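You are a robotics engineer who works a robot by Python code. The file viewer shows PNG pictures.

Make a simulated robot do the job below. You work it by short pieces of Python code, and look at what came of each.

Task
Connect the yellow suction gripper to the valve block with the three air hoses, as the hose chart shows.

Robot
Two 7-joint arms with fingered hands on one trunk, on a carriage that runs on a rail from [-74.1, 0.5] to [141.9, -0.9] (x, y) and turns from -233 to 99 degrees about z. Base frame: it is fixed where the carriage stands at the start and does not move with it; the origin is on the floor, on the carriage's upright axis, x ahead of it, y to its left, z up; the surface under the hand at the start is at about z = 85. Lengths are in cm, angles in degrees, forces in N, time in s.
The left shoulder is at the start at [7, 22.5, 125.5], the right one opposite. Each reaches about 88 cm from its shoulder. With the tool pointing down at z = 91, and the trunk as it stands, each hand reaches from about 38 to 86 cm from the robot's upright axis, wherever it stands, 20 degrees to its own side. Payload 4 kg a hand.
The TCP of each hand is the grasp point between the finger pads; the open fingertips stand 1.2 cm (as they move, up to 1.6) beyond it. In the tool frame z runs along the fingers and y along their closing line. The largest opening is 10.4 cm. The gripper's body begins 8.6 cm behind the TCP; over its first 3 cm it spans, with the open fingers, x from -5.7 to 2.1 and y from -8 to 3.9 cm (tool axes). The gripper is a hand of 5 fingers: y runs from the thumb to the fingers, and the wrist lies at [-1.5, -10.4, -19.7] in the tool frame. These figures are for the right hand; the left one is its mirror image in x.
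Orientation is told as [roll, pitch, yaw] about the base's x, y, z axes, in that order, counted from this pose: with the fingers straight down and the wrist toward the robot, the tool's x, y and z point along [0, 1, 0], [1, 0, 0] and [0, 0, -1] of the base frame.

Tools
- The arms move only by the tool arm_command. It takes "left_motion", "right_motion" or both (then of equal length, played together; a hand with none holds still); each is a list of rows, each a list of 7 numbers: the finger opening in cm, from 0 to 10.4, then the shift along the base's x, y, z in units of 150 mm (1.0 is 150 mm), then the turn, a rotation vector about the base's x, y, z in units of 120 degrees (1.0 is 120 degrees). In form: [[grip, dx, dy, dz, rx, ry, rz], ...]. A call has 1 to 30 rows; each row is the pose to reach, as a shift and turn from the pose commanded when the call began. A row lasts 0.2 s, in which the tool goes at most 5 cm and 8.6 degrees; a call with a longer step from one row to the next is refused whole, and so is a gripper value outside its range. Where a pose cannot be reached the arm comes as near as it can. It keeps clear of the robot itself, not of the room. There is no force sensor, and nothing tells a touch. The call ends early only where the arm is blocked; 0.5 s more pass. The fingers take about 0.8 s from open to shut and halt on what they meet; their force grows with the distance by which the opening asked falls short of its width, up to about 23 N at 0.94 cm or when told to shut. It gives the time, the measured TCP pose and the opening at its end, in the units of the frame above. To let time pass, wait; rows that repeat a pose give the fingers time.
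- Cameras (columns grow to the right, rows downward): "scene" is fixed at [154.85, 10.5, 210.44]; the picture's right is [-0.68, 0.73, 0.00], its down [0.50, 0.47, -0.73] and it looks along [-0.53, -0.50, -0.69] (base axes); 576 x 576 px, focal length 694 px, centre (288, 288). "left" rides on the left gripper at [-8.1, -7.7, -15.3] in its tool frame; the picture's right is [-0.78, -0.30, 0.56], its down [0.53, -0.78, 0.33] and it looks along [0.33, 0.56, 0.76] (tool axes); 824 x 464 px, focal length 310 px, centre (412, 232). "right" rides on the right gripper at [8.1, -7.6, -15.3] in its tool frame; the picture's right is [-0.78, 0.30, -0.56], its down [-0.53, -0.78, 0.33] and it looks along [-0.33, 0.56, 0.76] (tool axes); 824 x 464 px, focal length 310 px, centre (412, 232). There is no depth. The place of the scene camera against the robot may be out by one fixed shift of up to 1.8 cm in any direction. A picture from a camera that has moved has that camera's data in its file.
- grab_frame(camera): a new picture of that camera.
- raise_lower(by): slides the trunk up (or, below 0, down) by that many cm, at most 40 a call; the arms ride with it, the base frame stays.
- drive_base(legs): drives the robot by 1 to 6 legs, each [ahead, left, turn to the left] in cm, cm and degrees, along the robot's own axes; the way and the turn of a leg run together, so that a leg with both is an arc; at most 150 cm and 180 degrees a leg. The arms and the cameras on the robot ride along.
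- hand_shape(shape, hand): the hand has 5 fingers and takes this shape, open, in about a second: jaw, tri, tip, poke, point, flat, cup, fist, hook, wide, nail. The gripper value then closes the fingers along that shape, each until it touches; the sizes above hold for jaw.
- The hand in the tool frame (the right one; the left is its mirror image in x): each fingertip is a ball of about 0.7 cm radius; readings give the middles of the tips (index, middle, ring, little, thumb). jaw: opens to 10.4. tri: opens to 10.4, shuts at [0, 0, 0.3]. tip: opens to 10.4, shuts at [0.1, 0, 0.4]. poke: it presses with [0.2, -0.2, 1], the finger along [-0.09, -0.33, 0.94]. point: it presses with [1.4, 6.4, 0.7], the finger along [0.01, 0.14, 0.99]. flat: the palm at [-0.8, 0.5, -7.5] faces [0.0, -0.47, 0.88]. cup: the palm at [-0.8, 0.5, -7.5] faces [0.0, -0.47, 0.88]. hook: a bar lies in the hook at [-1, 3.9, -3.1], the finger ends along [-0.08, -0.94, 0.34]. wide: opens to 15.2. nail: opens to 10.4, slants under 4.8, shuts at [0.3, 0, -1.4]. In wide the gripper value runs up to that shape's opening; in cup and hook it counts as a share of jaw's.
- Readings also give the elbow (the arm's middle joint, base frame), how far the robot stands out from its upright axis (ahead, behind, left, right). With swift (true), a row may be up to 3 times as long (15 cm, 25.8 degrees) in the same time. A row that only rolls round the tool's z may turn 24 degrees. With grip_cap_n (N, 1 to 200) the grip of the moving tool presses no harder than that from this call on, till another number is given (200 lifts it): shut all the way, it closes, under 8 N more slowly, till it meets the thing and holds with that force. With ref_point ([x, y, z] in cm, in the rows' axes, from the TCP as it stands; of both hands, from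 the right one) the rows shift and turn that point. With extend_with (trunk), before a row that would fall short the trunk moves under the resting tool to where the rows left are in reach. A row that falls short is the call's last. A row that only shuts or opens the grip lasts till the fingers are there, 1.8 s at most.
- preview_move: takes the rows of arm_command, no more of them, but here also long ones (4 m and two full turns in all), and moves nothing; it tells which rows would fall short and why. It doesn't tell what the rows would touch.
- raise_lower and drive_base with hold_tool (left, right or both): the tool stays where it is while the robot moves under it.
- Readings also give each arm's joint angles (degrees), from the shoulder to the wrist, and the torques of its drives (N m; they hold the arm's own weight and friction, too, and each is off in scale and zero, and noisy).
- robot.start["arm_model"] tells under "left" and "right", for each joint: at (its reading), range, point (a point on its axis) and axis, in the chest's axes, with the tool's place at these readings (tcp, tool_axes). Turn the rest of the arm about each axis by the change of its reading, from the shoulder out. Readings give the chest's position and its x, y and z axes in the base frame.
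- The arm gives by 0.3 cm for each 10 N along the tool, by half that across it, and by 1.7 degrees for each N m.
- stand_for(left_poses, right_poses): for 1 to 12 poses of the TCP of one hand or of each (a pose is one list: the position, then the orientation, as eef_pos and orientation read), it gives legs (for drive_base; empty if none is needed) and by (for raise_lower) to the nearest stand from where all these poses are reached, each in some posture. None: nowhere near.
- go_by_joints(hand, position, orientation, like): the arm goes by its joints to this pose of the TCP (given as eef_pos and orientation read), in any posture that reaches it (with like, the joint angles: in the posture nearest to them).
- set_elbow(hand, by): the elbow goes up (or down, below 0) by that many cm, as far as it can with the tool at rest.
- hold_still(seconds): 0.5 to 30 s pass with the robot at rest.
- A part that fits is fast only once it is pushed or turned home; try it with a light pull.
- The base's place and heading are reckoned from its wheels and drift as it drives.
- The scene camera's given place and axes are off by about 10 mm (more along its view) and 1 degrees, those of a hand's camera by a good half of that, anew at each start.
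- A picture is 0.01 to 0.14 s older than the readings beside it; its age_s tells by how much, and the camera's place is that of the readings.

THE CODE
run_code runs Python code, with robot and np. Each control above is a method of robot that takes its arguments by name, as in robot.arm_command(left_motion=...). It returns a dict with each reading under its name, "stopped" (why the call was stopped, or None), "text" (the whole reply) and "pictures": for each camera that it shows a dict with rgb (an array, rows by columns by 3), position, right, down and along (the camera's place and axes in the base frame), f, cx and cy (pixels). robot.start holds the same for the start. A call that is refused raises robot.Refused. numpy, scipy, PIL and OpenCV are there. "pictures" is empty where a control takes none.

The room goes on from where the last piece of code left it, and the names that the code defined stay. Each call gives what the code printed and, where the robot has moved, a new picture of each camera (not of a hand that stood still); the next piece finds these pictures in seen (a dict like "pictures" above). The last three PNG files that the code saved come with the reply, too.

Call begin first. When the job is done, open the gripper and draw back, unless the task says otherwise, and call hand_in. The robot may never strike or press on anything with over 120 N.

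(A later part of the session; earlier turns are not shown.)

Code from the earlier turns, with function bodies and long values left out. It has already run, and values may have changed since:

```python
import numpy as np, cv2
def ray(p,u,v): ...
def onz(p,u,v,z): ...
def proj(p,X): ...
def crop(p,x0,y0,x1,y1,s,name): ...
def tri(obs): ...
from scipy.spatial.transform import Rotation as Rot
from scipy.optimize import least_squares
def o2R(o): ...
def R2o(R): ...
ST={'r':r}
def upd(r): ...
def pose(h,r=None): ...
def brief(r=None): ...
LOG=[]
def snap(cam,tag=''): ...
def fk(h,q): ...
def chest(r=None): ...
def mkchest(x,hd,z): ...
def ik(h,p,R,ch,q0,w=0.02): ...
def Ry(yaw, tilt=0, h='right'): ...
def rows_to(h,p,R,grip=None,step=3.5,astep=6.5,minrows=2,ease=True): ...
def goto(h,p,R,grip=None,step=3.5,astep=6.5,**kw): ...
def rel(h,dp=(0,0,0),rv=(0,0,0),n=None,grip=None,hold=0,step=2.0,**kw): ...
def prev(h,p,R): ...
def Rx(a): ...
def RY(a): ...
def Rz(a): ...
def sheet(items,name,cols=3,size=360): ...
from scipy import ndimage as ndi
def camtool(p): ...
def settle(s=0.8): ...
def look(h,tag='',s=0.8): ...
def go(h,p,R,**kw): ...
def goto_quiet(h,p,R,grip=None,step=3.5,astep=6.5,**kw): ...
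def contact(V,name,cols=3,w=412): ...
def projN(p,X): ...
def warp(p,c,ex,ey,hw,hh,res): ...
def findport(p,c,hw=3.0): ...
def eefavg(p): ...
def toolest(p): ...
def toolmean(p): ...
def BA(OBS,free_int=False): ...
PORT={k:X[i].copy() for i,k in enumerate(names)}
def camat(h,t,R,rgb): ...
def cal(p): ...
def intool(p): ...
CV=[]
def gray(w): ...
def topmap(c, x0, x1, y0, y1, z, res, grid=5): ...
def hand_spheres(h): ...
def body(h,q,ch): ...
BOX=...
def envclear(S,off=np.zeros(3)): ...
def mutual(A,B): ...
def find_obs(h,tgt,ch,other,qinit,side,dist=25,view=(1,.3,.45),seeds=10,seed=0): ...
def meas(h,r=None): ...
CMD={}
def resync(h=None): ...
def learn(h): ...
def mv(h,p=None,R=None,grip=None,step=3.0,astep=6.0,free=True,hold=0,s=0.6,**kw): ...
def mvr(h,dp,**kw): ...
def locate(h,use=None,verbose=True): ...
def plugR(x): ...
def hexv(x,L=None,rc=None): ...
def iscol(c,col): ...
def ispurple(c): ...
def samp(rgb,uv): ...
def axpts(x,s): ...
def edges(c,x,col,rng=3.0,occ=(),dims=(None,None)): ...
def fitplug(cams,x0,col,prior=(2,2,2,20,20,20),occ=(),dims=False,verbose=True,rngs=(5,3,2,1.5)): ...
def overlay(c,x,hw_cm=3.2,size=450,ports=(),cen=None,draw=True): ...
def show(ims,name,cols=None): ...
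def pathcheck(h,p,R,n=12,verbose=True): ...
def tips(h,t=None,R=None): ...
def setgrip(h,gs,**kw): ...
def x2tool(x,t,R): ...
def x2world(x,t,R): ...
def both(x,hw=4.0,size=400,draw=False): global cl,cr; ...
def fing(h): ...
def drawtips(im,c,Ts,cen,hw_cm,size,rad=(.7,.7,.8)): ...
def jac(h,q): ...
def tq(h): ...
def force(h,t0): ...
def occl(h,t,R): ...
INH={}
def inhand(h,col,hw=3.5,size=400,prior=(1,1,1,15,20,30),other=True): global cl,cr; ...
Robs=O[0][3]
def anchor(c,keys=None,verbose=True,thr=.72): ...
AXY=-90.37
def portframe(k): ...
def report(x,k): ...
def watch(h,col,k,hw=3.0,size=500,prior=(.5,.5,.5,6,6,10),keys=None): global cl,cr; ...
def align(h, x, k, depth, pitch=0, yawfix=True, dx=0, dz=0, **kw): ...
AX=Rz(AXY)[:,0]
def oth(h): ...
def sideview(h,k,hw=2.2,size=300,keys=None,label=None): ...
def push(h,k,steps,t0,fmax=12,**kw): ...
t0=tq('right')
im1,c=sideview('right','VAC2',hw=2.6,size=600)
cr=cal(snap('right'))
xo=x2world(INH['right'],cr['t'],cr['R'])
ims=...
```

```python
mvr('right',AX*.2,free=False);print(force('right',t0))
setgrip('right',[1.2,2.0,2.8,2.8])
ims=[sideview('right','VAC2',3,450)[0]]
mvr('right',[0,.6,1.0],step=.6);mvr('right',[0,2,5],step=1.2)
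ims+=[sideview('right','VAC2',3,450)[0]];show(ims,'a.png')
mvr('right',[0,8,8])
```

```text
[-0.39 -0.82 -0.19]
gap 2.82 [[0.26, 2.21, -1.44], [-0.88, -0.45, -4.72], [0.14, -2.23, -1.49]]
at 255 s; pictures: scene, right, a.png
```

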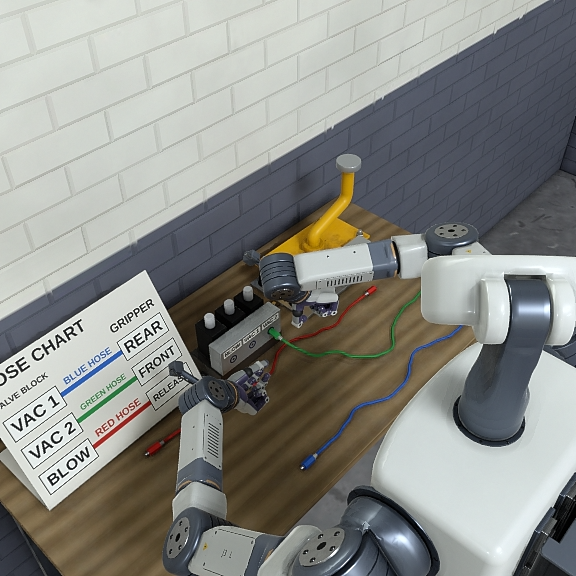

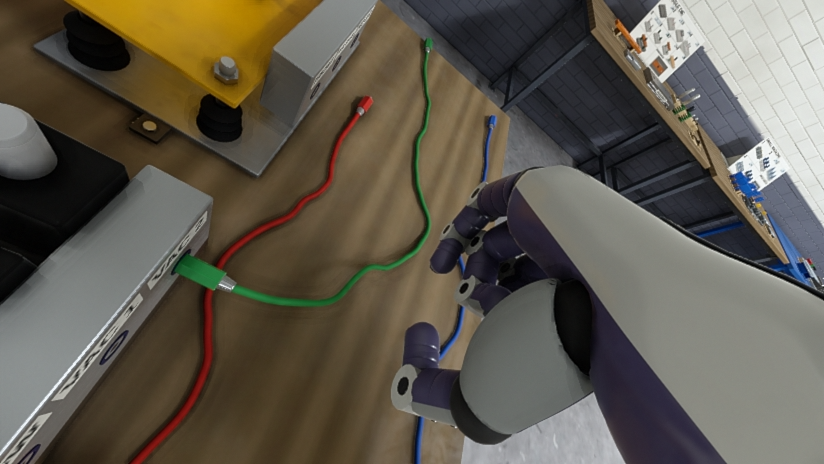

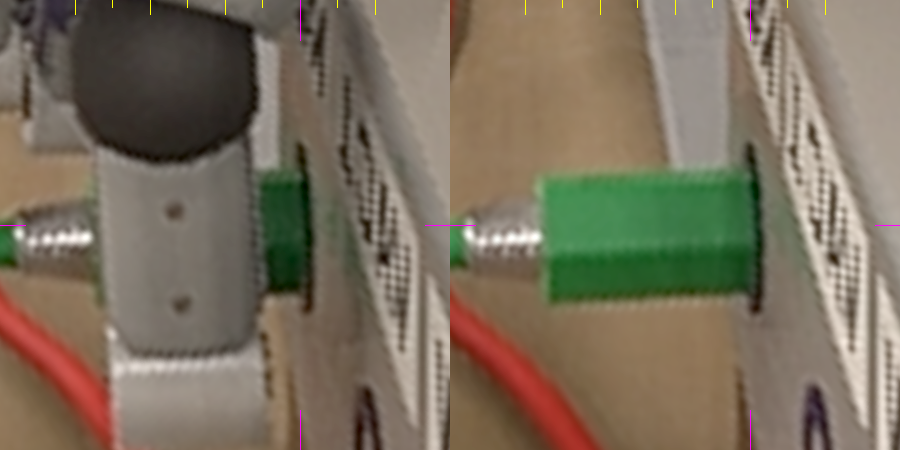

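```python
def safe_mv(h,p,R,env=2.5,oth_=1,**kw):
    w=pathcheck(h,p,R)
    if w[:,0].max()>.4 or w[1:,2].min()<env or w[1:,3].min()<oth_: print('NOT MOVED');return False
    return mv(h,p,R,**kw)
mvr('left',[10,8,8])
safe_mv('left',[118,-46,112],Ry(-90))
safe_mv('right',[80,-48,112],Ry(-90))
upd(robot.hand_shape(shape='nail',hand='left'));setgrip('left',[6,4,2.6,2.6],grip_cap_n=200)
setgrip('right',[2.0,2.0],grip_cap_n=200)
brief()
r=upd(robot.drive_base(legs=[[0,-88,0]]));settle();resync();brief()
c,o=locate('left')
```

```text
left ikerr 0.0 margin 9.0 env 14.7 other 14.9 q [ 86.  50. -94. 135.  46. -84.  88.]
right ikerr 0.0 margin 11.0 env 13.7 other 15.3 q [ 71.  69. -77. 133.  48. -76.  68.]
gap 2.62 [[-0.29, 2.13, -1.41], [0.86, -0.4, -4.74], [-0.21, -2.12, -1.6]]
gap 1.98 [[0.39, 1.66, -1.36], [-0.88, -0.45, -4.72], [0.26, -1.68, -1.48]]
left [118.02, -45.93, 111.91] [-0.1, 0.2, -90.1] gap 2.62 q [72.7, 49.1, -79.8, 134.7, 43.2, -90.7, 81.6]
right [80.07, -48.05, 111.93] [0.1, -0.3, -90.3] gap 1.98 q [85.7, 68.9, -93.4, 133.1, 48.3, -71.6, 72.4]
stopped None t 272.6 base [103.9, -0.85, -89.8] chest [103.96, -0.66, 135.43]
left [28.91, -45.37, 111.92] [-0.1, 0.1, -89.7] gap 2.62 q [72.7, 49.1, -79.8, 134.7, 43.2, -90.7, 81.6]
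right [-8.96, -47.57, 111.94] [0.2, -0.4, -89.8] gap 1.98 q [85.7, 68.9, -93.4, 133.1, 48.4, -71.6, 72.4]
stopped None t 278.6 base [14.87, -0.06, -89.3] chest [14.72, -0.1, 135.59]
at 279 s; pictures: scene, right, left
```

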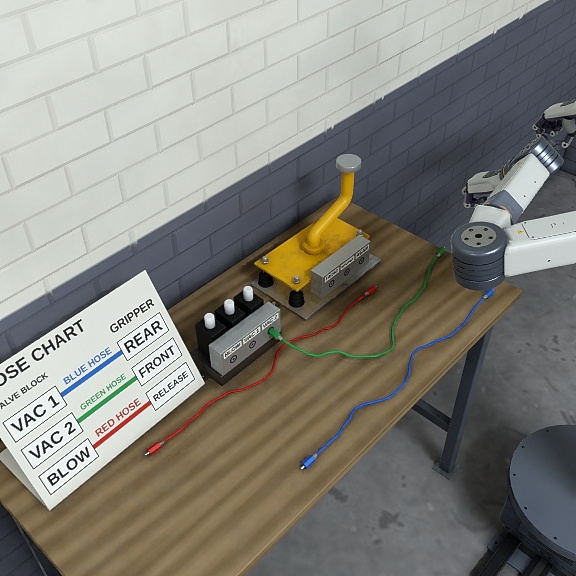

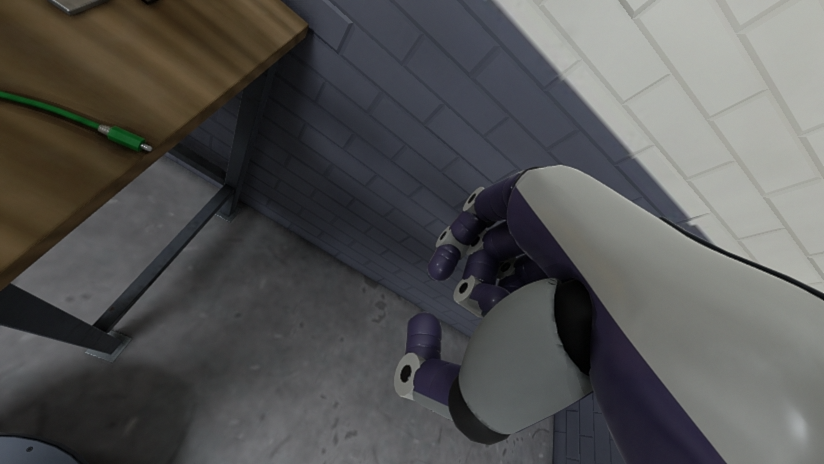

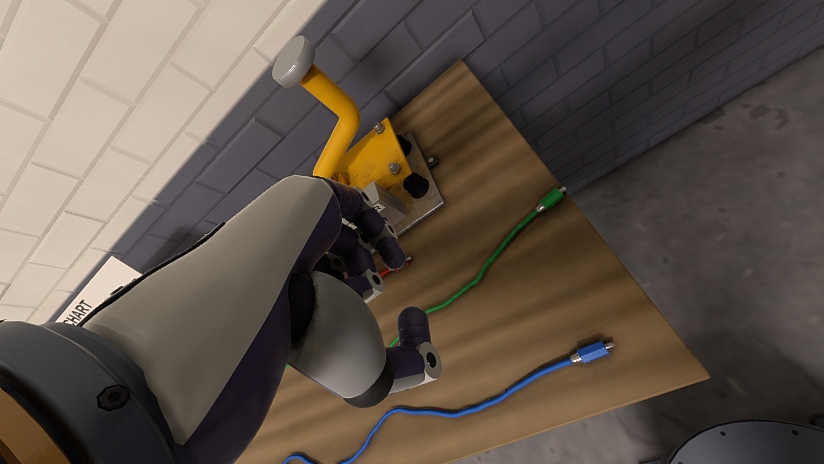

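```python
PORT0={k:v.copy() for k,v in PORT.items()}
def relocate(views):
    global AXY,AX
    c0=np.mean([PORT0[k] for k in PORT0],0)
    def P(y,k): return c0+Rz(y[3])@(PORT0[k]-c0)+y[:3]
    def f(y):
        o=[]
        for i,(c,ob) in enumerate(views):
            d=dict(c);d['position']=c['position']+y[4+3*i:7+3*i]
            for k,uv in ob.items(): o+=list((proj(d,P(y,k))-uv)/.2)
        return np.r_[o,y[4:]/.06,y[:4]/np.array([2,2,.2,.7])]
    s=least_squares(f,np.zeros(4+3*len(views)),loss='soft_l1');print('shift',s.x[:4],'cost',round(s.cost,1))
    for k in PORT0: PORT[k]=P(s.x,k)
    AXY=-90.37+s.x[3];AX=Rz(AXY)[:,0];print({k:v.round(2).tolist() for k,v in PORT.items()},AXY)
views=[]
for p,R in [([54,-55,101],Rx(-25)@Ry(-80)),([56,-56,102],Ry(-95)),([50,-52,103],Rx(-15)@Ry(-60))]:
    if safe_mv('left',p,R): views.append(locate('left'))
relocate(views)
cs=[v[0] for v in views]
ims=[]
for c in (CV[1],CV[2],CV[12],cs[2]):
    im=warp(c,[41,-80,105],[-1,0,0],[0,0,-1],12,12,.05).copy()
    for z in range(94,117,2):
        cv2.putText(im,'%d'%z,(0,int((117-z)/.05)+4),0,.4,(255,0,0),1)
        for xx in range(30,53,2): cv2.circle(im,(int((53-xx)/.05),int((117-z)/.05)),1,(255,0,0),-1);cv2.putText(im,'%d'%xx,(int((53-xx)/.05)-8,10),0,.35,(255,0,0),1)
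    ims.append(im)
show(ims,'a.png',2)
```

```text
left ikerr 0.0 margin 9.0 env 12.3 other 17.4 q [  1.  63. -22. 112.   4. -39.  70.]
REAR 0.96 [-0.01  0.   -0.09]
RELEASE 0.96 [ 0.    0.   -0.09]
FRONT 0.96 [ 0.02  0.   -0.1 ]
left ikerr 0.0 margin 33.0 env 11.2 other 31.0 q [ 39.  70. -50.  98.  59. -49.  23.]
REAR 0.97 [ 0.04  0.   -0.04]
RELEASE 0.97 [ 0.04  0.   -0.04]
FRONT 0.97 [ 0.05  0.   -0.04]
left ikerr 0.0 margin 22.0 env 11.7 other 31.0 q [ 20.  64. -39. 122.  12. -73.  85.]
REAR 0.96 [ 0.09  0.   -0.06]
RELEASE 0.96 [ 0.1   0.   -0.06]
FRONT 0.96 [ 0.1   0.   -0.06]
shift [ 0.04  0.02 -0.04 -0.01] cost 0.7
{'REAR': [41.46, -69.27, 91.35], 'RELEASE': [47.47, -69.31, 91.35], 'FRONT': [53.47, -69.34, 91.36], 'VAC2': [75.49, -69.5, 91.37], 'VAC1': [81.5, -69.55, 91.35], 'BLOW': [87.52, -69.58, 91.36]} -90.37948023157212
at 287 s; pictures: scene, left, a.png
```

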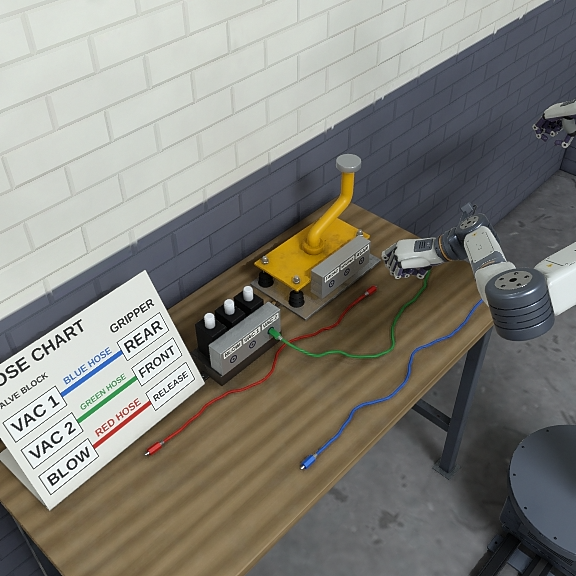

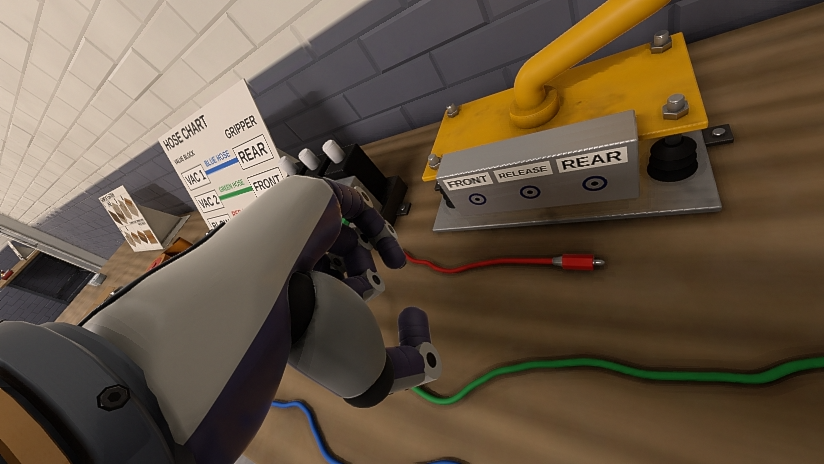

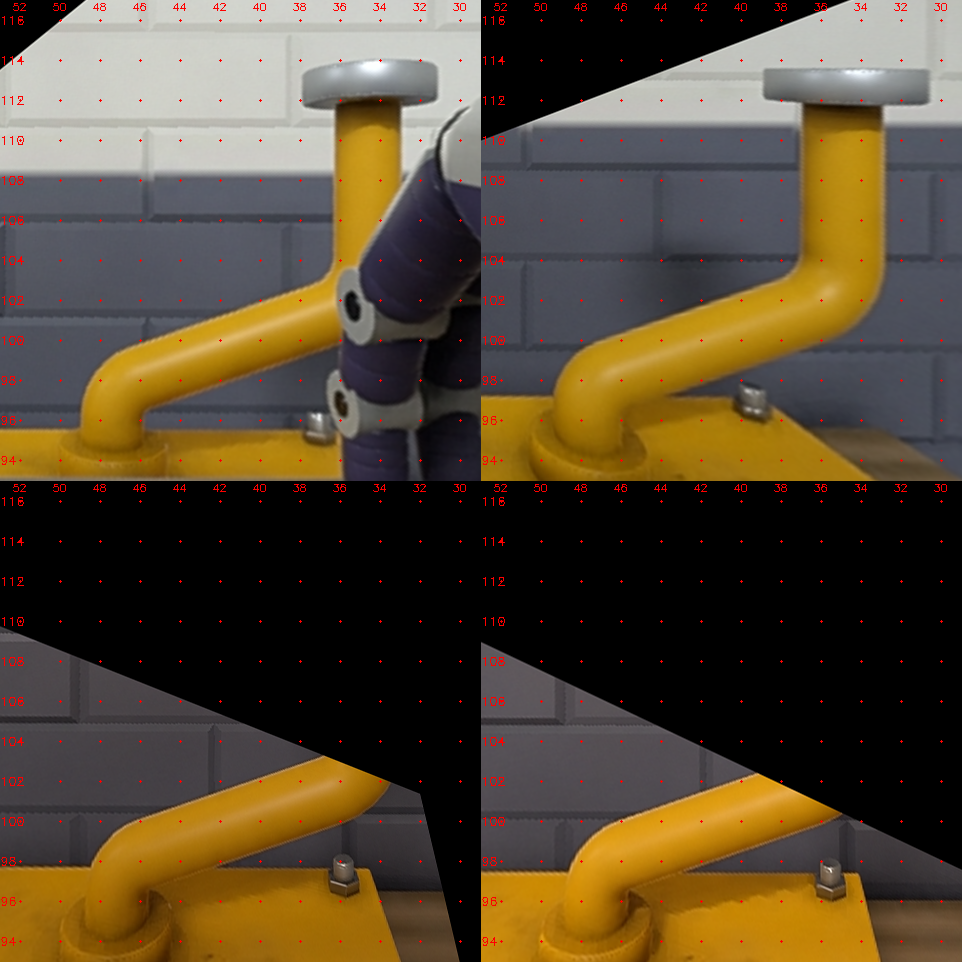

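```python
BOX[6]=([33,-81.5,100],[36.5,-78,112]);BOX+=[([31.4,-83,111.8],[38,-76.4,113.7]),([36,-81.5,94],[49,-78,102.8])]
BOX[3]=([71,-83,85],[92,-74,97.5]);BOX+=[([74,-79.5,96],[89,-76.5,100.2])]
def findplug(c,col,guess,z=85.72,hw=5):
    # coarse pose from a top view: biggest thick blob of the colour near the guess
    rs=.05;w=warp(c,[guess[0],guess[1],z],[1,0,0],[0,1,0],hw,hw,rs);m=iscol(w,col)
    m=ndi.binary_opening(m,np.hypot(*np.mgrid[-11:12,-11:12])<=11);lab,n=ndi.label(m)
    if n==0: return None
    k=np.argmax(np.bincount(lab.ravel())[1:])+1;j,i=np.nonzero(lab==k);P_=np.c_[i,j]*rs-hw+np.array(guess[:2]);cen=P_.mean(0)
    v=np.linalg.svd(P_-cen,full_matrices=False)[2][0]
    if v@(Rz(guess[2])[:2,0])<0:v=-v
    return np.r_[cen+1.4*v,z,np.degrees(np.arctan2(v[1],v[0])),0,20]
safe_mv('left',[24,-56,94],Ry(-80))
mv('right',[-6,-56,104],Ry(-90))
cl=cal(snap('left'));cr=cal(snap('right'))
x0=findplug(cl,'g',[18,-59,190]);print(x0)
x=fitplug([cl],x0,'g',prior=(1,1,.02,15,1,30));x2=fitplug([cl,cr],x,'g',prior=(1,1,1,15,5,30))
show([overlay(c,x,4,500) for c in (cl,cr)],'a.png')
```

```text
left ikerr 0.0 margin 23.0 env 7.8 other 18.8 q [ 50.  28. -76.  98.  19. -80.  79.]
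[  16.77  -59.57   85.72 -169.15    0.     20.  ]
plug F [ 16.73 -59.55  85.72] ypr [-170.3   -0.3   15.5] dims [2.8 0.8] n [91] rms px 0.09
plug F [ 16.73 -59.57  85.67] ypr [-170.     0.2   23.8] dims [2.8 0.8] n [90, 117] rms px 0.15
at 293 s; pictures: scene, right, left, a.png
```

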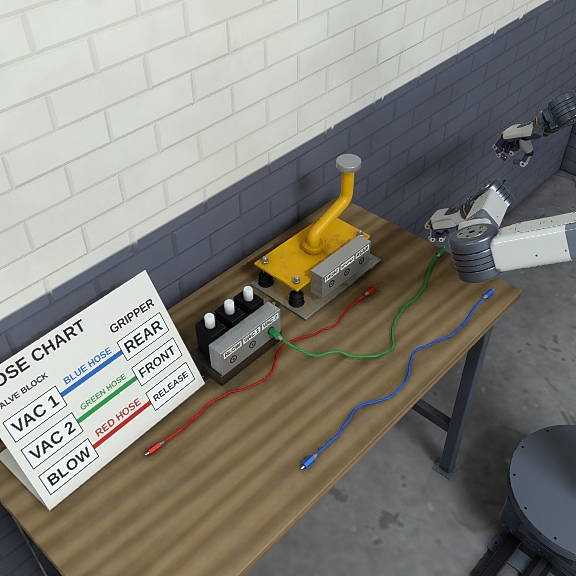

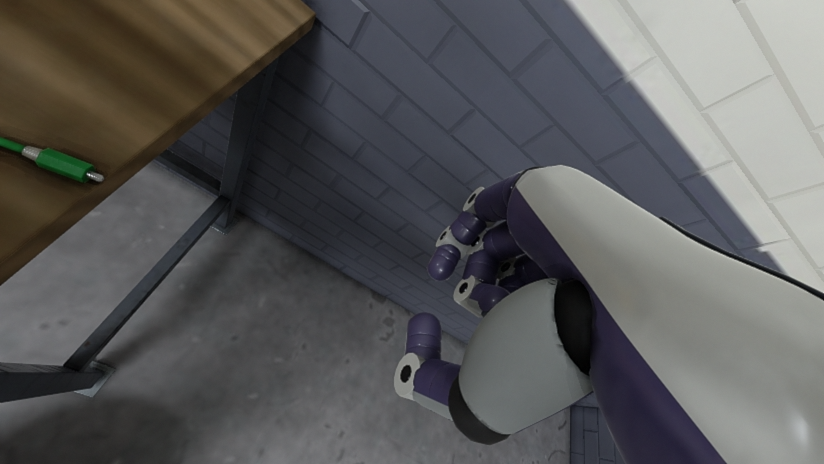

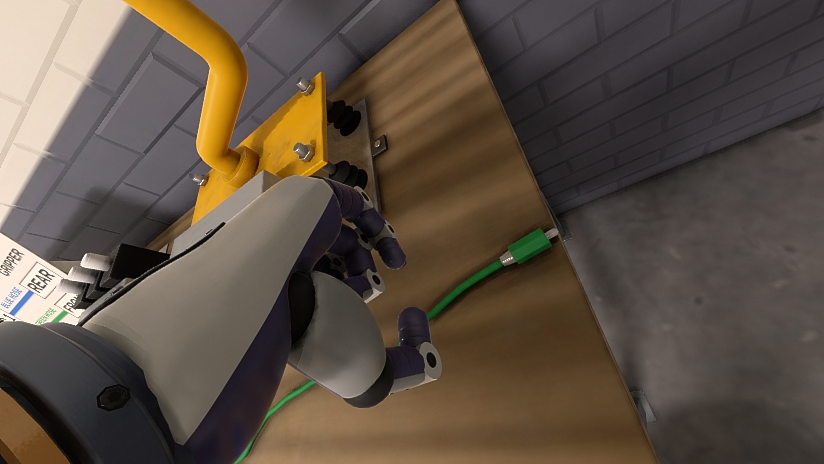

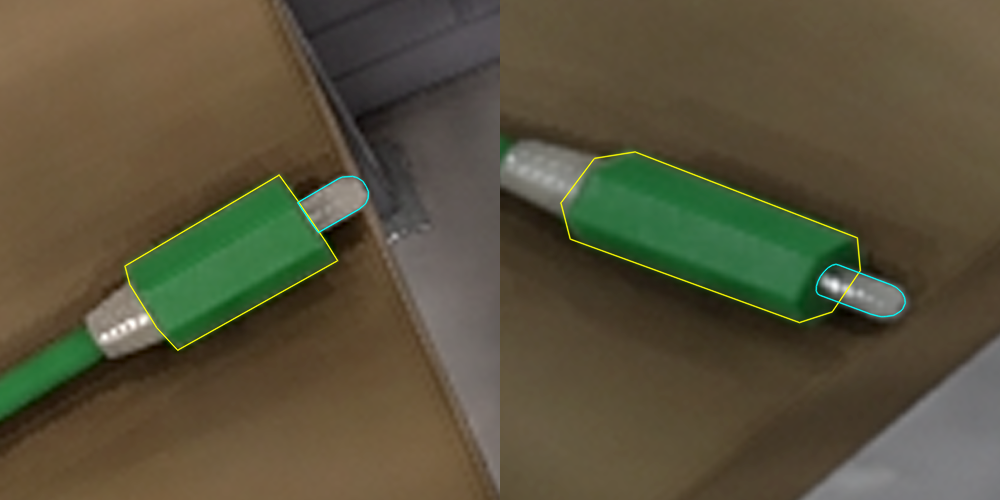

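```python
def pickpose(h,x,tilt,back=1.85,roll=0):
    Tt=np.array(ST['r'][h+'_fingertips']);mid=(Tt[0]+Tt[4])/2;mid[0]=.28*(1 if h=='right' else -1);mid[1]=-0.03;mid[2]=-1.45
    ax=Rz(x[3])@[1,0,0];R=Ry(x[3]+(-90 if h=='right' else 90),tilt,h)
    R=Rot.from_rotvec(ax*roll,degrees=True).as_matrix()@R
    G=np.r_[x[:2],85.75]-back*ax;return G-R@mid,R
def descend(h,pg,Rg,start=.5):
    mv(h,pg+[0,0,start],Rg,step=.7);t0=tq(h)
    for dz in np.arange(start-.25,-.7,-.14):
        mv(h,pg+[0,0,dz],Rg,step=.7,free=False,s=.5);f=force(h,t0)
        print('  ',round(dz,2),'F',f.round(1),'tips z',tips(h)[[0,2],2])
        if f[2]>1.5: return True
    return False
def grab(h,col,x,cap=14):
    t,R=meas(h);INH[h]=x2tool(x,t,R)
    setgrip(h,[0,0,0],grip_cap_n=5)
    mvr(h,[0,0,.3],free=False,s=0)
    setgrip(h,[0,0],grip_cap_n=cap)
    mvr(h,[0,0,2.2],step=.6);fing(h)
x=x2;pg,Rg=pickpose('left',x,12);print(pg,R2o(Rg))
w=pathcheck('left',pg+[0,0,2.5],Rg)
mv('left',pg+[0,0,2.5],Rg,step=2)
cl=cal(snap('left'));x=fitplug([cl],x,'g',prior=(1,1,.02,15,1,30));pg,Rg=pickpose('left',x,12)
ok=descend('left',pg,Rg);ims=both(x)
if ok:
    grab('left','g',x);xx,i2=inhand('left','g');ims+=i2
show(ims,'a.png',2)
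```

```text
[ 18.53 -59.28  84.27] [-12.     0.   -80.04]
left ikerr 0.0 margin 36.0 env 0.5 other 10.0 q [ 37.  18. -63.  81.  10. -61.  75.]
plug F [ 16.74 -59.54  85.68] ypr [-170.     0.3   25.6] dims [2.8 0.8] n [86] rms px 0.12
   0.25 F [0.6 1.  1.6] tips z [85.99 86.17]
gap 0.91 [[-0.35, 1.12, -1.45], [0.91, -0.28, -5.77], [-0.23, -1.41, -1.55]]
gap 0.66 [[-0.99, 0.84, -1.44], [0.89, -0.22, -5.82], [-0.21, -1.46, -1.44]]
gap 0.63 [[-0.59, 1.02, -1.3], [0.87, -0.17, -5.94], [-0.37, -1.33, -1.44]] dev [ 0.04 -0.04 -0.06]
plug F [ 16.72 -59.56  87.97] ypr [-171.1   -8.3   14.5] dims [2.8 0.8] n [64, 76] rms px 0.37
  in tool [  -2.03   -0.11   -0.54 -178.96   -3.35 -165.68]
at 305 s; pictures: scene, left, a.png
```

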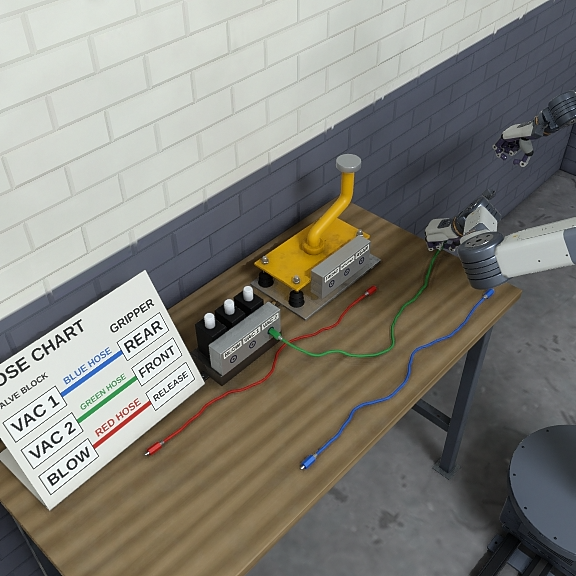

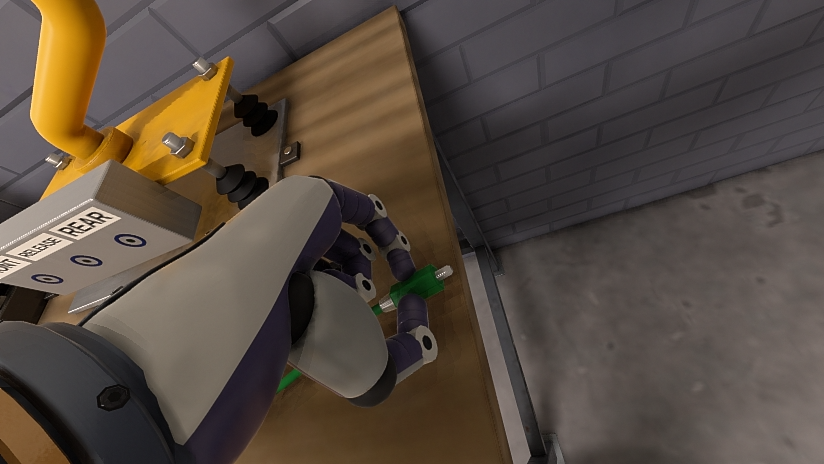

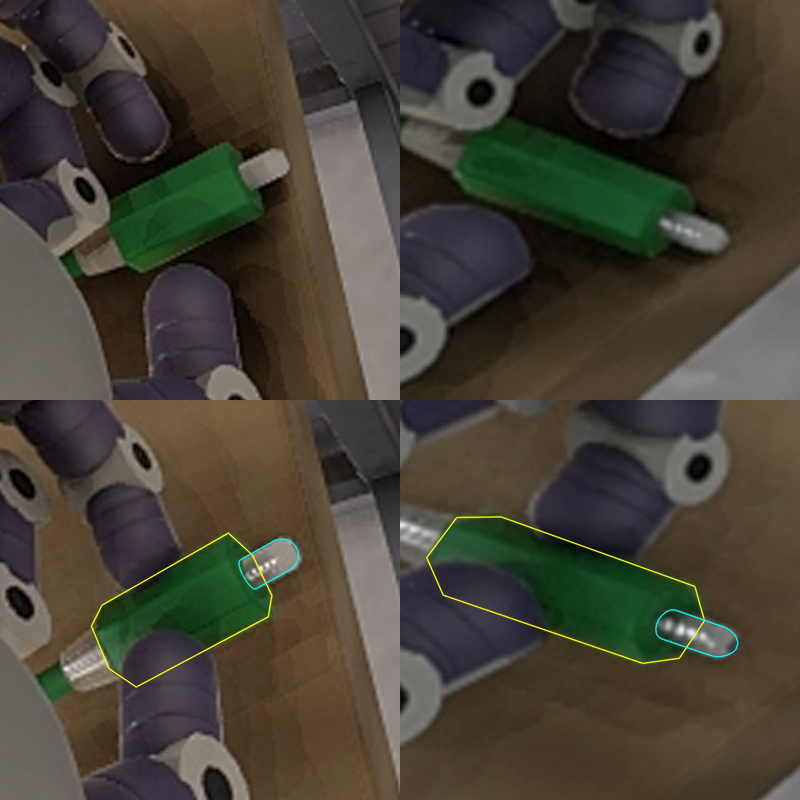

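```python
mvr('left',[5,1,0],step=.8);fing('left')
mvr('left',[0,0,-2.2],step=.5,free=False);fing('left')
setgrip('left',[1.2,2.0,2.6,2.6])
mvr('left',[0,0,2.5],step=.7)
cl=cal(snap('left'));cr=cal(snap('right'))
x0=findplug(cl,'g',[23,-58.5,190]);print(x0)
x=fitplug([cl],x0,'g',prior=(1,1,.02,15,1,30));x2=fitplug([cl,cr],x,'g',prior=(1,1,1,15,5,30))
show([overlay(c,x,4,500) for c in (cl,cr)],'a.png')
```

```text
gap 0.63 [[-0.59, 1.02, -1.3], [0.87, -0.17, -5.94], [-0.37, -1.33, -1.44]] dev [-0.01  0.05 -0.13]
gap 0.64 [[-0.49, 1.04, -1.32], [0.87, -0.17, -5.94], [-0.52, -1.31, -1.45]] dev [ 0.02  0.07 -0.06]
gap 2.45 [[-0.18, 1.99, -1.29], [0.88, -0.38, -4.67], [-0.17, -2.11, -1.46]]
[  21.29  -58.27   85.72 -173.65    0.     20.  ]
plug F [ 21.54 -58.45  85.72] ypr [-162.6    0.    16.9] dims [2.8 0.8] n [93] rms px 0.11
plug F [ 21.55 -58.46  85.69] ypr [-162.8   -0.8   23.9] dims [2.8 0.8] n [92, 58] rms px 0.59
at 314 s; pictures: scene, left, a.png
```

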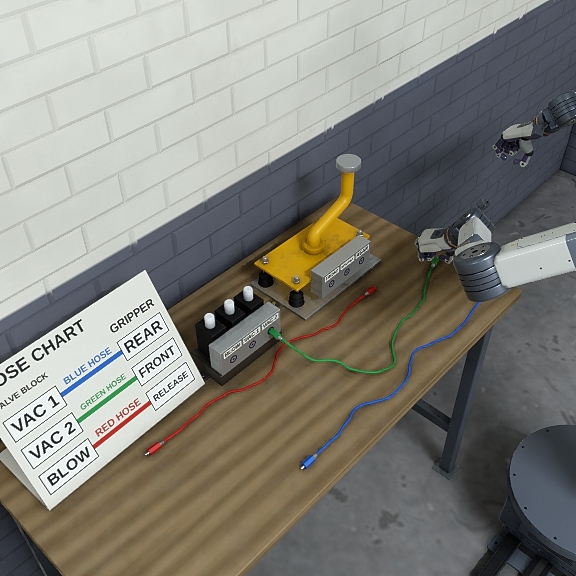

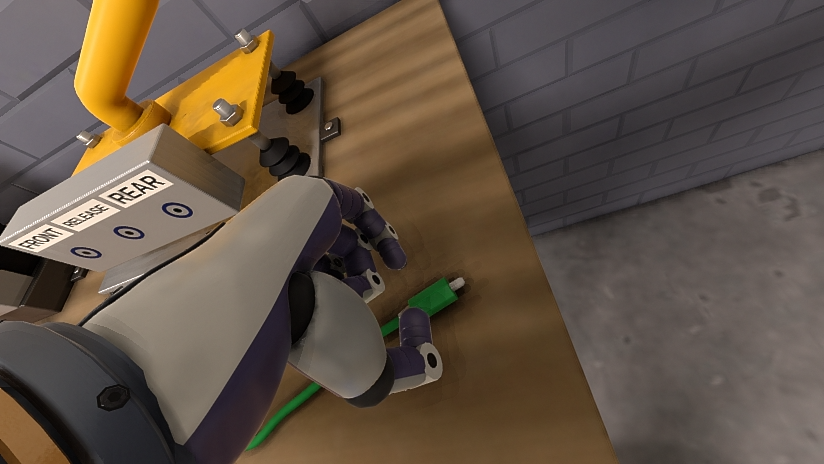

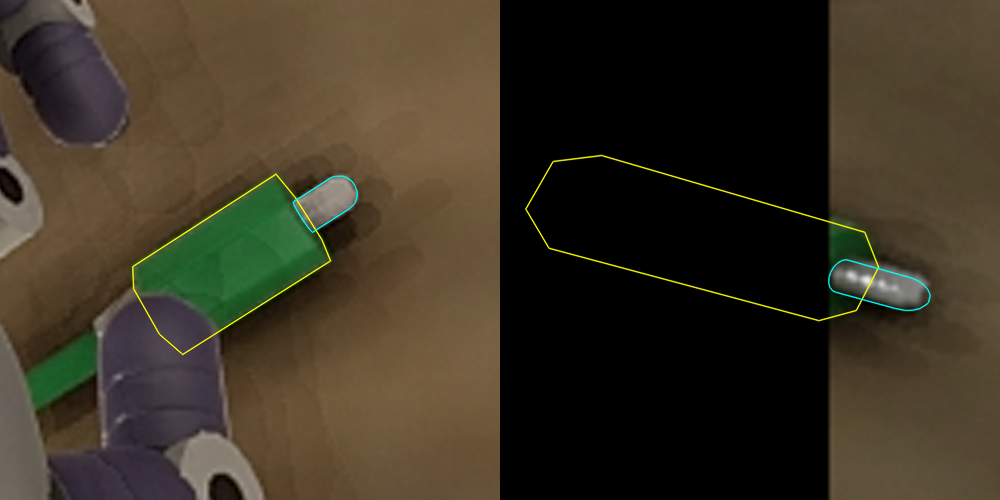

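```python
def descend(h,pg,Rg,start=.9):
    mv(h,pg+[0,0,start+.3],Rg,step=.7);mv(h,pg+[0,0,start],Rg,step=.7);t0=tq(h)
    for dz in [.55,.3,.15,0,-.12,-.24,-.36,-.5]:
        mv(h,pg+[0,0,dz],Rg,step=.7,free=False,s=.5);f=force(h,t0)
        print('  ',round(dz,2),'F',f.round(1),'tips z',tips(h)[[0,2],2],'mid',ST['r'][h+'_fingertips'][1])
        if f[2]>2.2 and dz<=0 or f[2]>6: return dz
    return None
mv('right',[0,-58,102],Ry(-90))
pg,Rg=pickpose('left',x,7);mv('left',pg+[0,0,2.5],Rg,step=2)
dz=descend('left',pg,Rg);ims=both(x,5,600);show(ims,'a.png',2)
```

```text
0.55 F [-0.  -1.1 -1.4] tips z [86.15 86.32] mid [0.88, -0.38, -4.67]
   0.3 F [-0.  -0.8 -0.8] tips z [85.89 86.05] mid [0.88, -0.38, -4.67]
   0.15 F [-0.  -1.5 -1.8] tips z [85.71 85.87] mid [0.88, -0.38, -4.67]
   0 F [-0.2 -1.1  0.4] tips z [85.77 85.8 ] mid [0.88, -0.38, -4.67]
   -0.12 F [-0.7 -1.2  0.7] tips z [85.65 85.69] mid [0.88, -0.38, -4.67]
   -0.24 F [-0.  -0.8  3.1] tips z [85.73 85.71] mid [0.88, -0.38, -4.67]
at 327 s; pictures: scene, right, left, a.png
```

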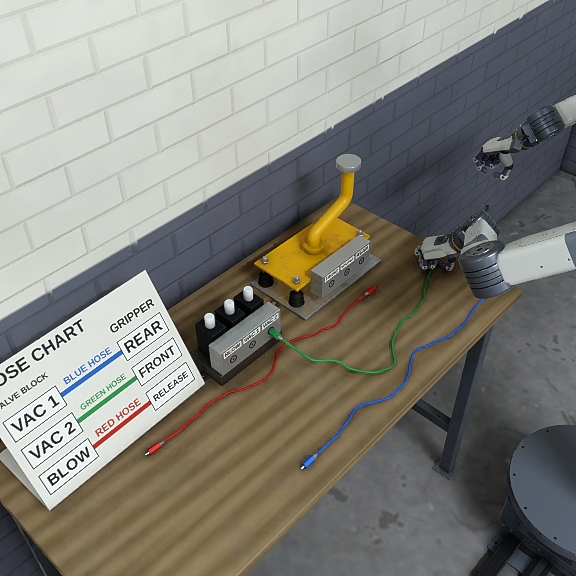

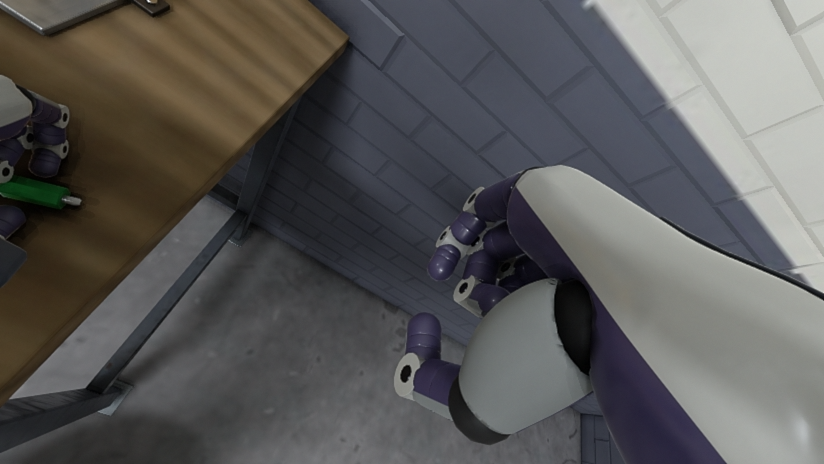

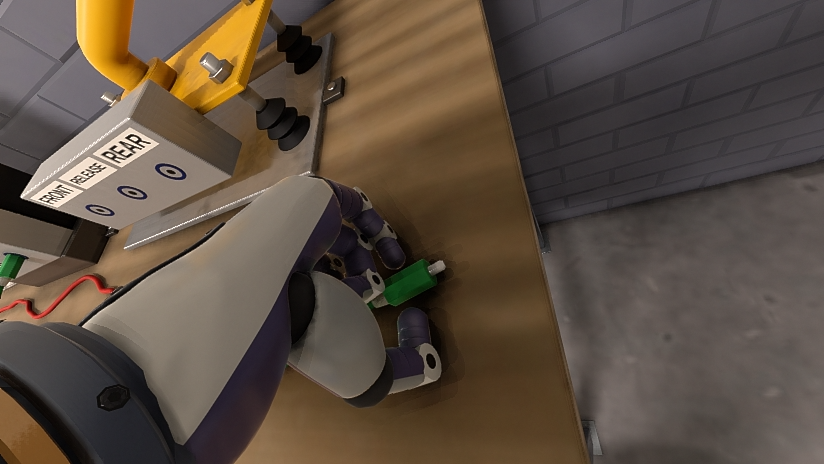

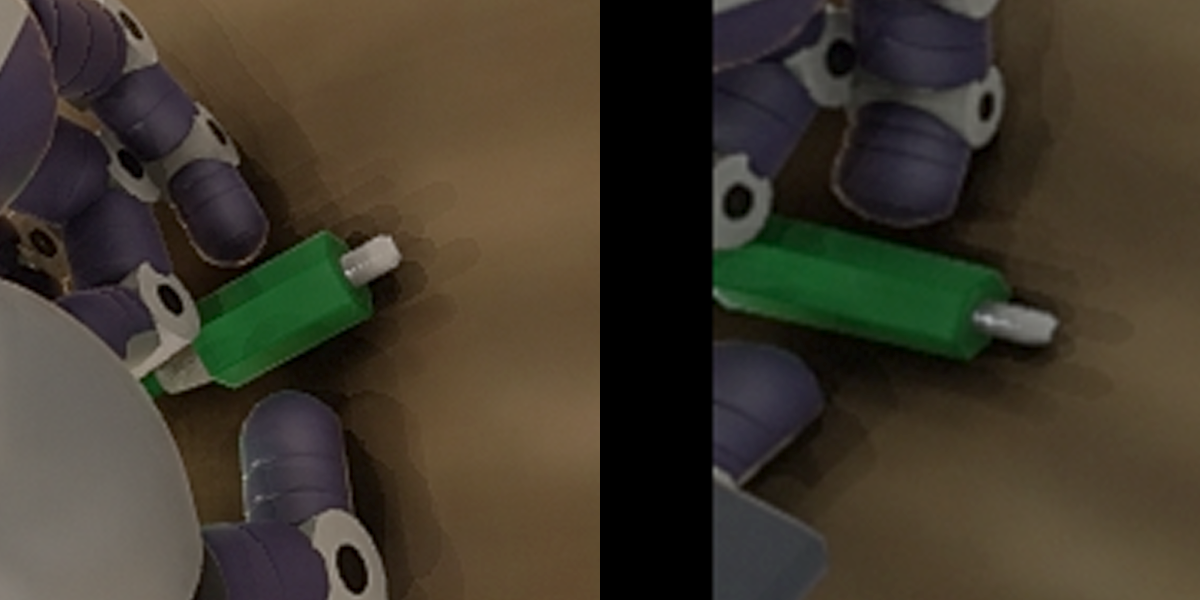

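```python
def grab(h,col,x,cap=14):
    t,R=meas(h);INH[h]=x2tool(x,t,R)
    setgrip(h,[0,0,0],grip_cap_n=5)
    mvr(h,[0,0,2.4],step=.6,free=False);fing(h)
    setgrip(h,[0,0],grip_cap_n=cap)
mvr('left',[0,0,.08],free=False)
grab('left','g',x);xx,i2=inhand('left','g',size=500);show(i2,'a.png')
```

```text
gap 1.06 [[-0.43, 1.25, -1.44], [0.76, -0.37, -5.6], [-0.32, -1.41, -1.48]]
gap 0.95 [[-0.45, 1.05, -1.31], [0.79, -0.38, -5.66], [-0.32, -1.41, -1.48]] dev [ 0.1  -0.03  0.06]
gap 0.72 [[-0.47, 0.92, -1.47], [0.77, -0.19, -5.77], [-0.19, -1.43, -1.5]]
plug F [ 21.66 -58.17  88.  ] ypr [-167.4   -8.8   -6.7] dims [2.8 0.8] n [60, 81] rms px 0.38
  in tool [  -2.03   -0.27   -1.21 -175.29    1.85  172.69]
at 334 s; pictures: scene, left, a.png
```

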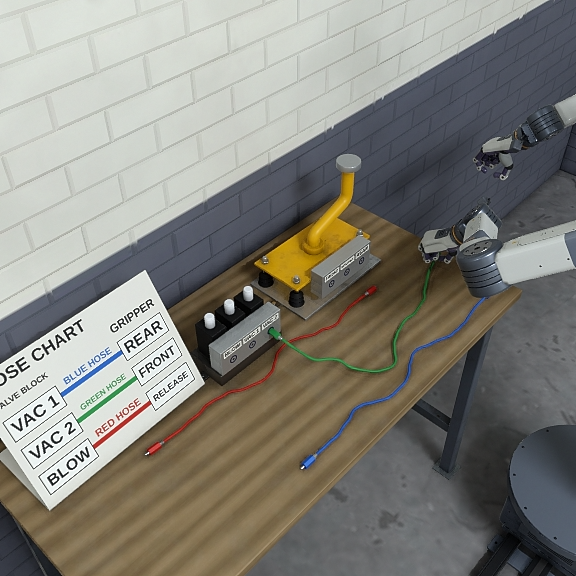

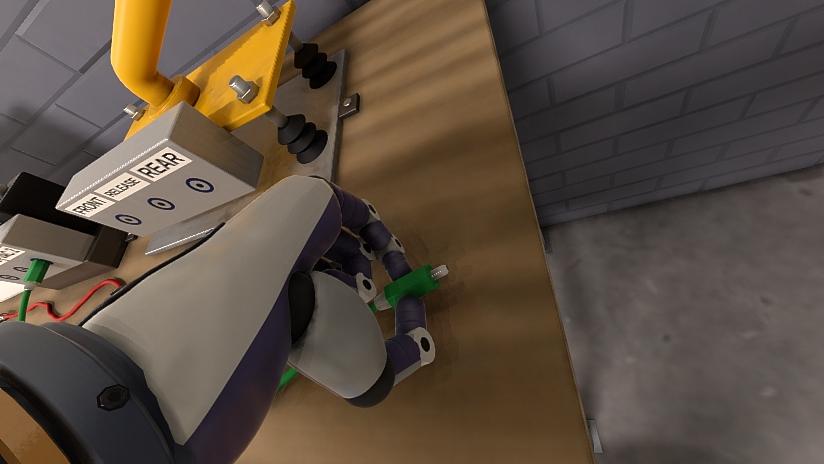

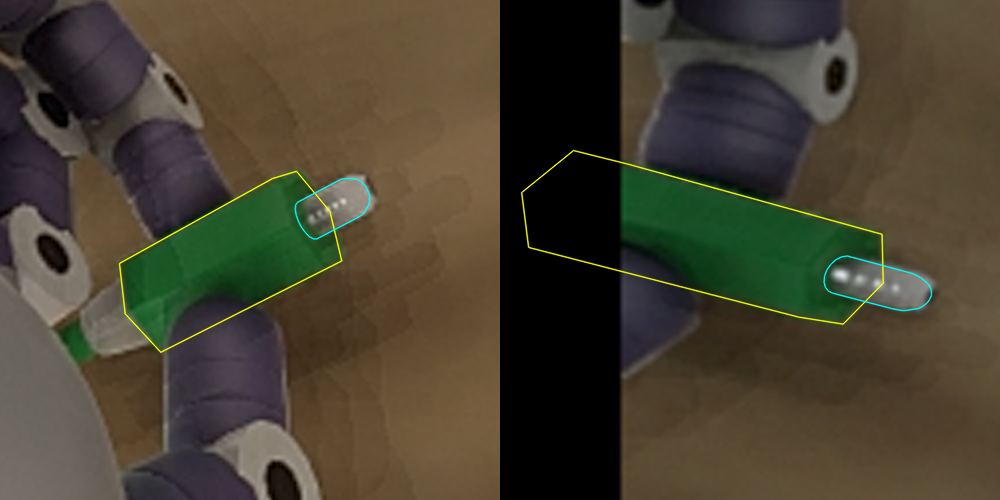

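```python
def scene_crop(box=(230,200,530,480),s=2):
    p=snap('scene');return cv2.resize(p['rgb'][box[1]:box[3],box[0]:box[2]],None,fx=s,fy=s,interpolation=cv2.INTER_CUBIC)
ims=[]
for p,R in [([30,-60,92],Ry(-55,4,'left')),([38,-61,92],Ry(-35,3,'left')),([45,-62,91],Ry(-18,2,'left'))]:
    w=pathcheck('left',p,R)
    if w[:,0].max()>.3 or w[:,3].min()<1 or w[2:,2].min()<1: break
    mv('left',p,R,step=1.2,astep=3.5);fing('left');ims.append(scene_crop())
show(ims,'a.png',2)
```

```text
left ikerr 0.0 margin 31.0 env 0.8 other 9.3 q [ 48.  27. -71.  88.  16. -84.  95.]
gap 0.7 [[-0.47, 0.92, -1.47], [0.77, -0.19, -5.77], [-0.29, -1.36, -1.45]] dev [0.09 0.04 0.1 ]
left ikerr 0.0 margin 26.0 env 3.9 other 10.2 q [ 54.  31. -77.  83.  24. -89. 109.]
gap 0.7 [[-0.42, 0.84, -1.37], [0.77, -0.19, -5.77], [-0.35, -1.46, -1.44]] dev [ 0.04  0.03 -0.  ]
left ikerr 0.0 margin 25.0 env 3.8 other 14.7 q [ 57.  33. -79.  73.  31. -90. 117.]
gap 0.7 [[-0.42, 0.84, -1.37], [0.77, -0.19, -5.77], [-0.49, -1.51, -1.52]] dev [-0.05 -0.03  0.15]
at 341 s; pictures: scene, left, a.png
```

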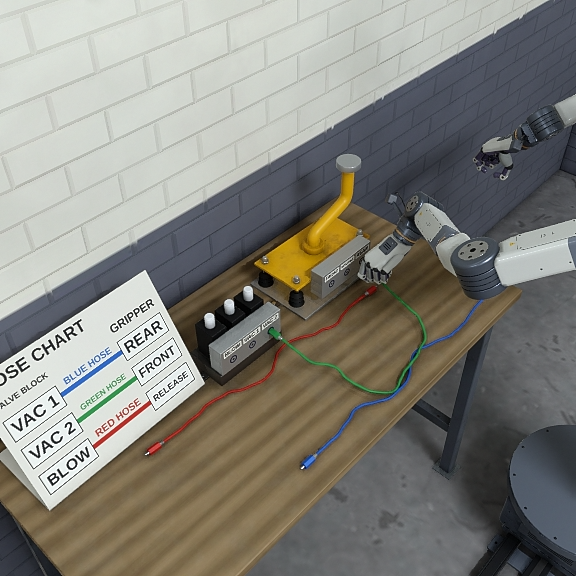

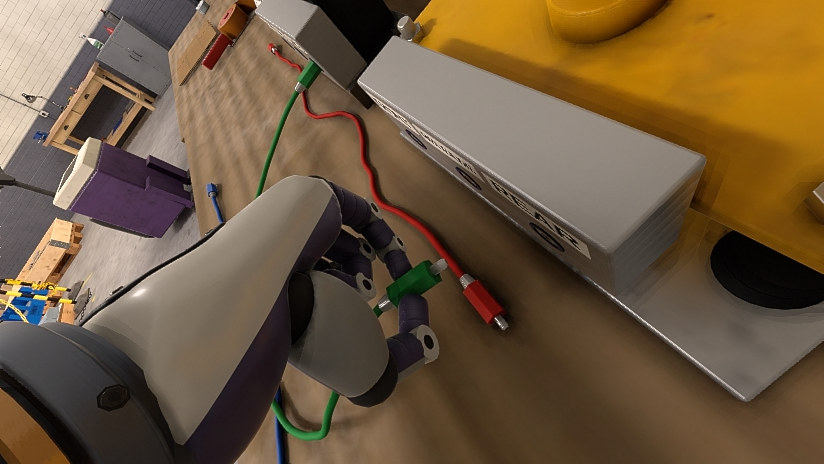

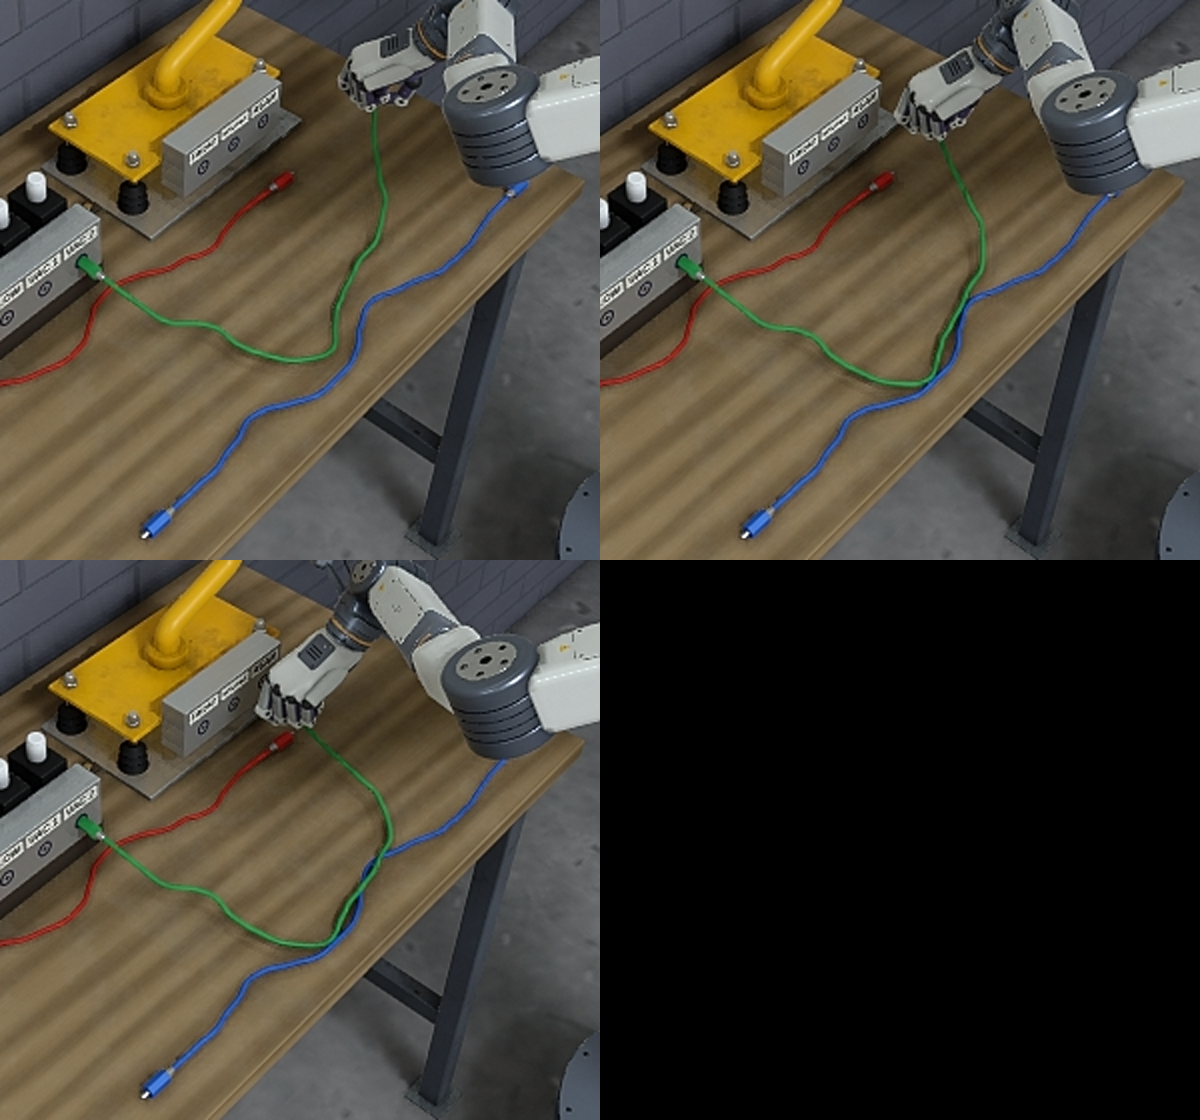

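```python
mv('left',[53.4,-62.5,90],Ry(-4,1,'left'),step=1.2,astep=3.5);fing('left')
Mx=np.diag([-1,1,1.]);RobsL=Robs.copy();RobsR=Mx@RobsL@Mx
def obspose(h,k):
    s=1 if h=='left' else -1
    return np.array([PORT[k][0]+s*12.3,PORT[k][1]+9.7,95.9]),(RobsL if h=='left' else RobsR)
po,Ro=obspose('right','FRONT')
if safe_mv('right',po+[-18,4,5],Ro):
    w=pathcheck('right',po,Ro)
brief()
```

```text
gap 0.64 [[-0.4, 0.93, -1.34], [0.77, -0.19, -5.77], [-0.42, -1.29, -1.47]] dev [-0.    0.02  0.01]
right ikerr 0.0 margin 40.0 env 10.5 other 14.0 q [ 36.  19. -48.  85.  72. -59. 125.]
right ikerr 0.0 margin 14.0 env 5.5 other 3.2 q [ 54.  -9. -72.  40.  93. -38. 113.]
left [53.46, -62.49, 90.02] [-1.2, 0.0, -3.8] gap 0.67 q [57.1, 33.5, -74.9, 60.6, 33.6, -88.6, 118.0]
right [23.13, -55.7, 100.76] [69.6, 83.7, -113.3] gap 1.98 q [50.6, 26.5, -71.7, 84.2, 88.3, -42.7, 128.4]
stopped None t 350.6 base [14.87, -0.06, -89.3] chest [14.59, -0.2, 135.02]
at 351 s; pictures: scene, right, left
```

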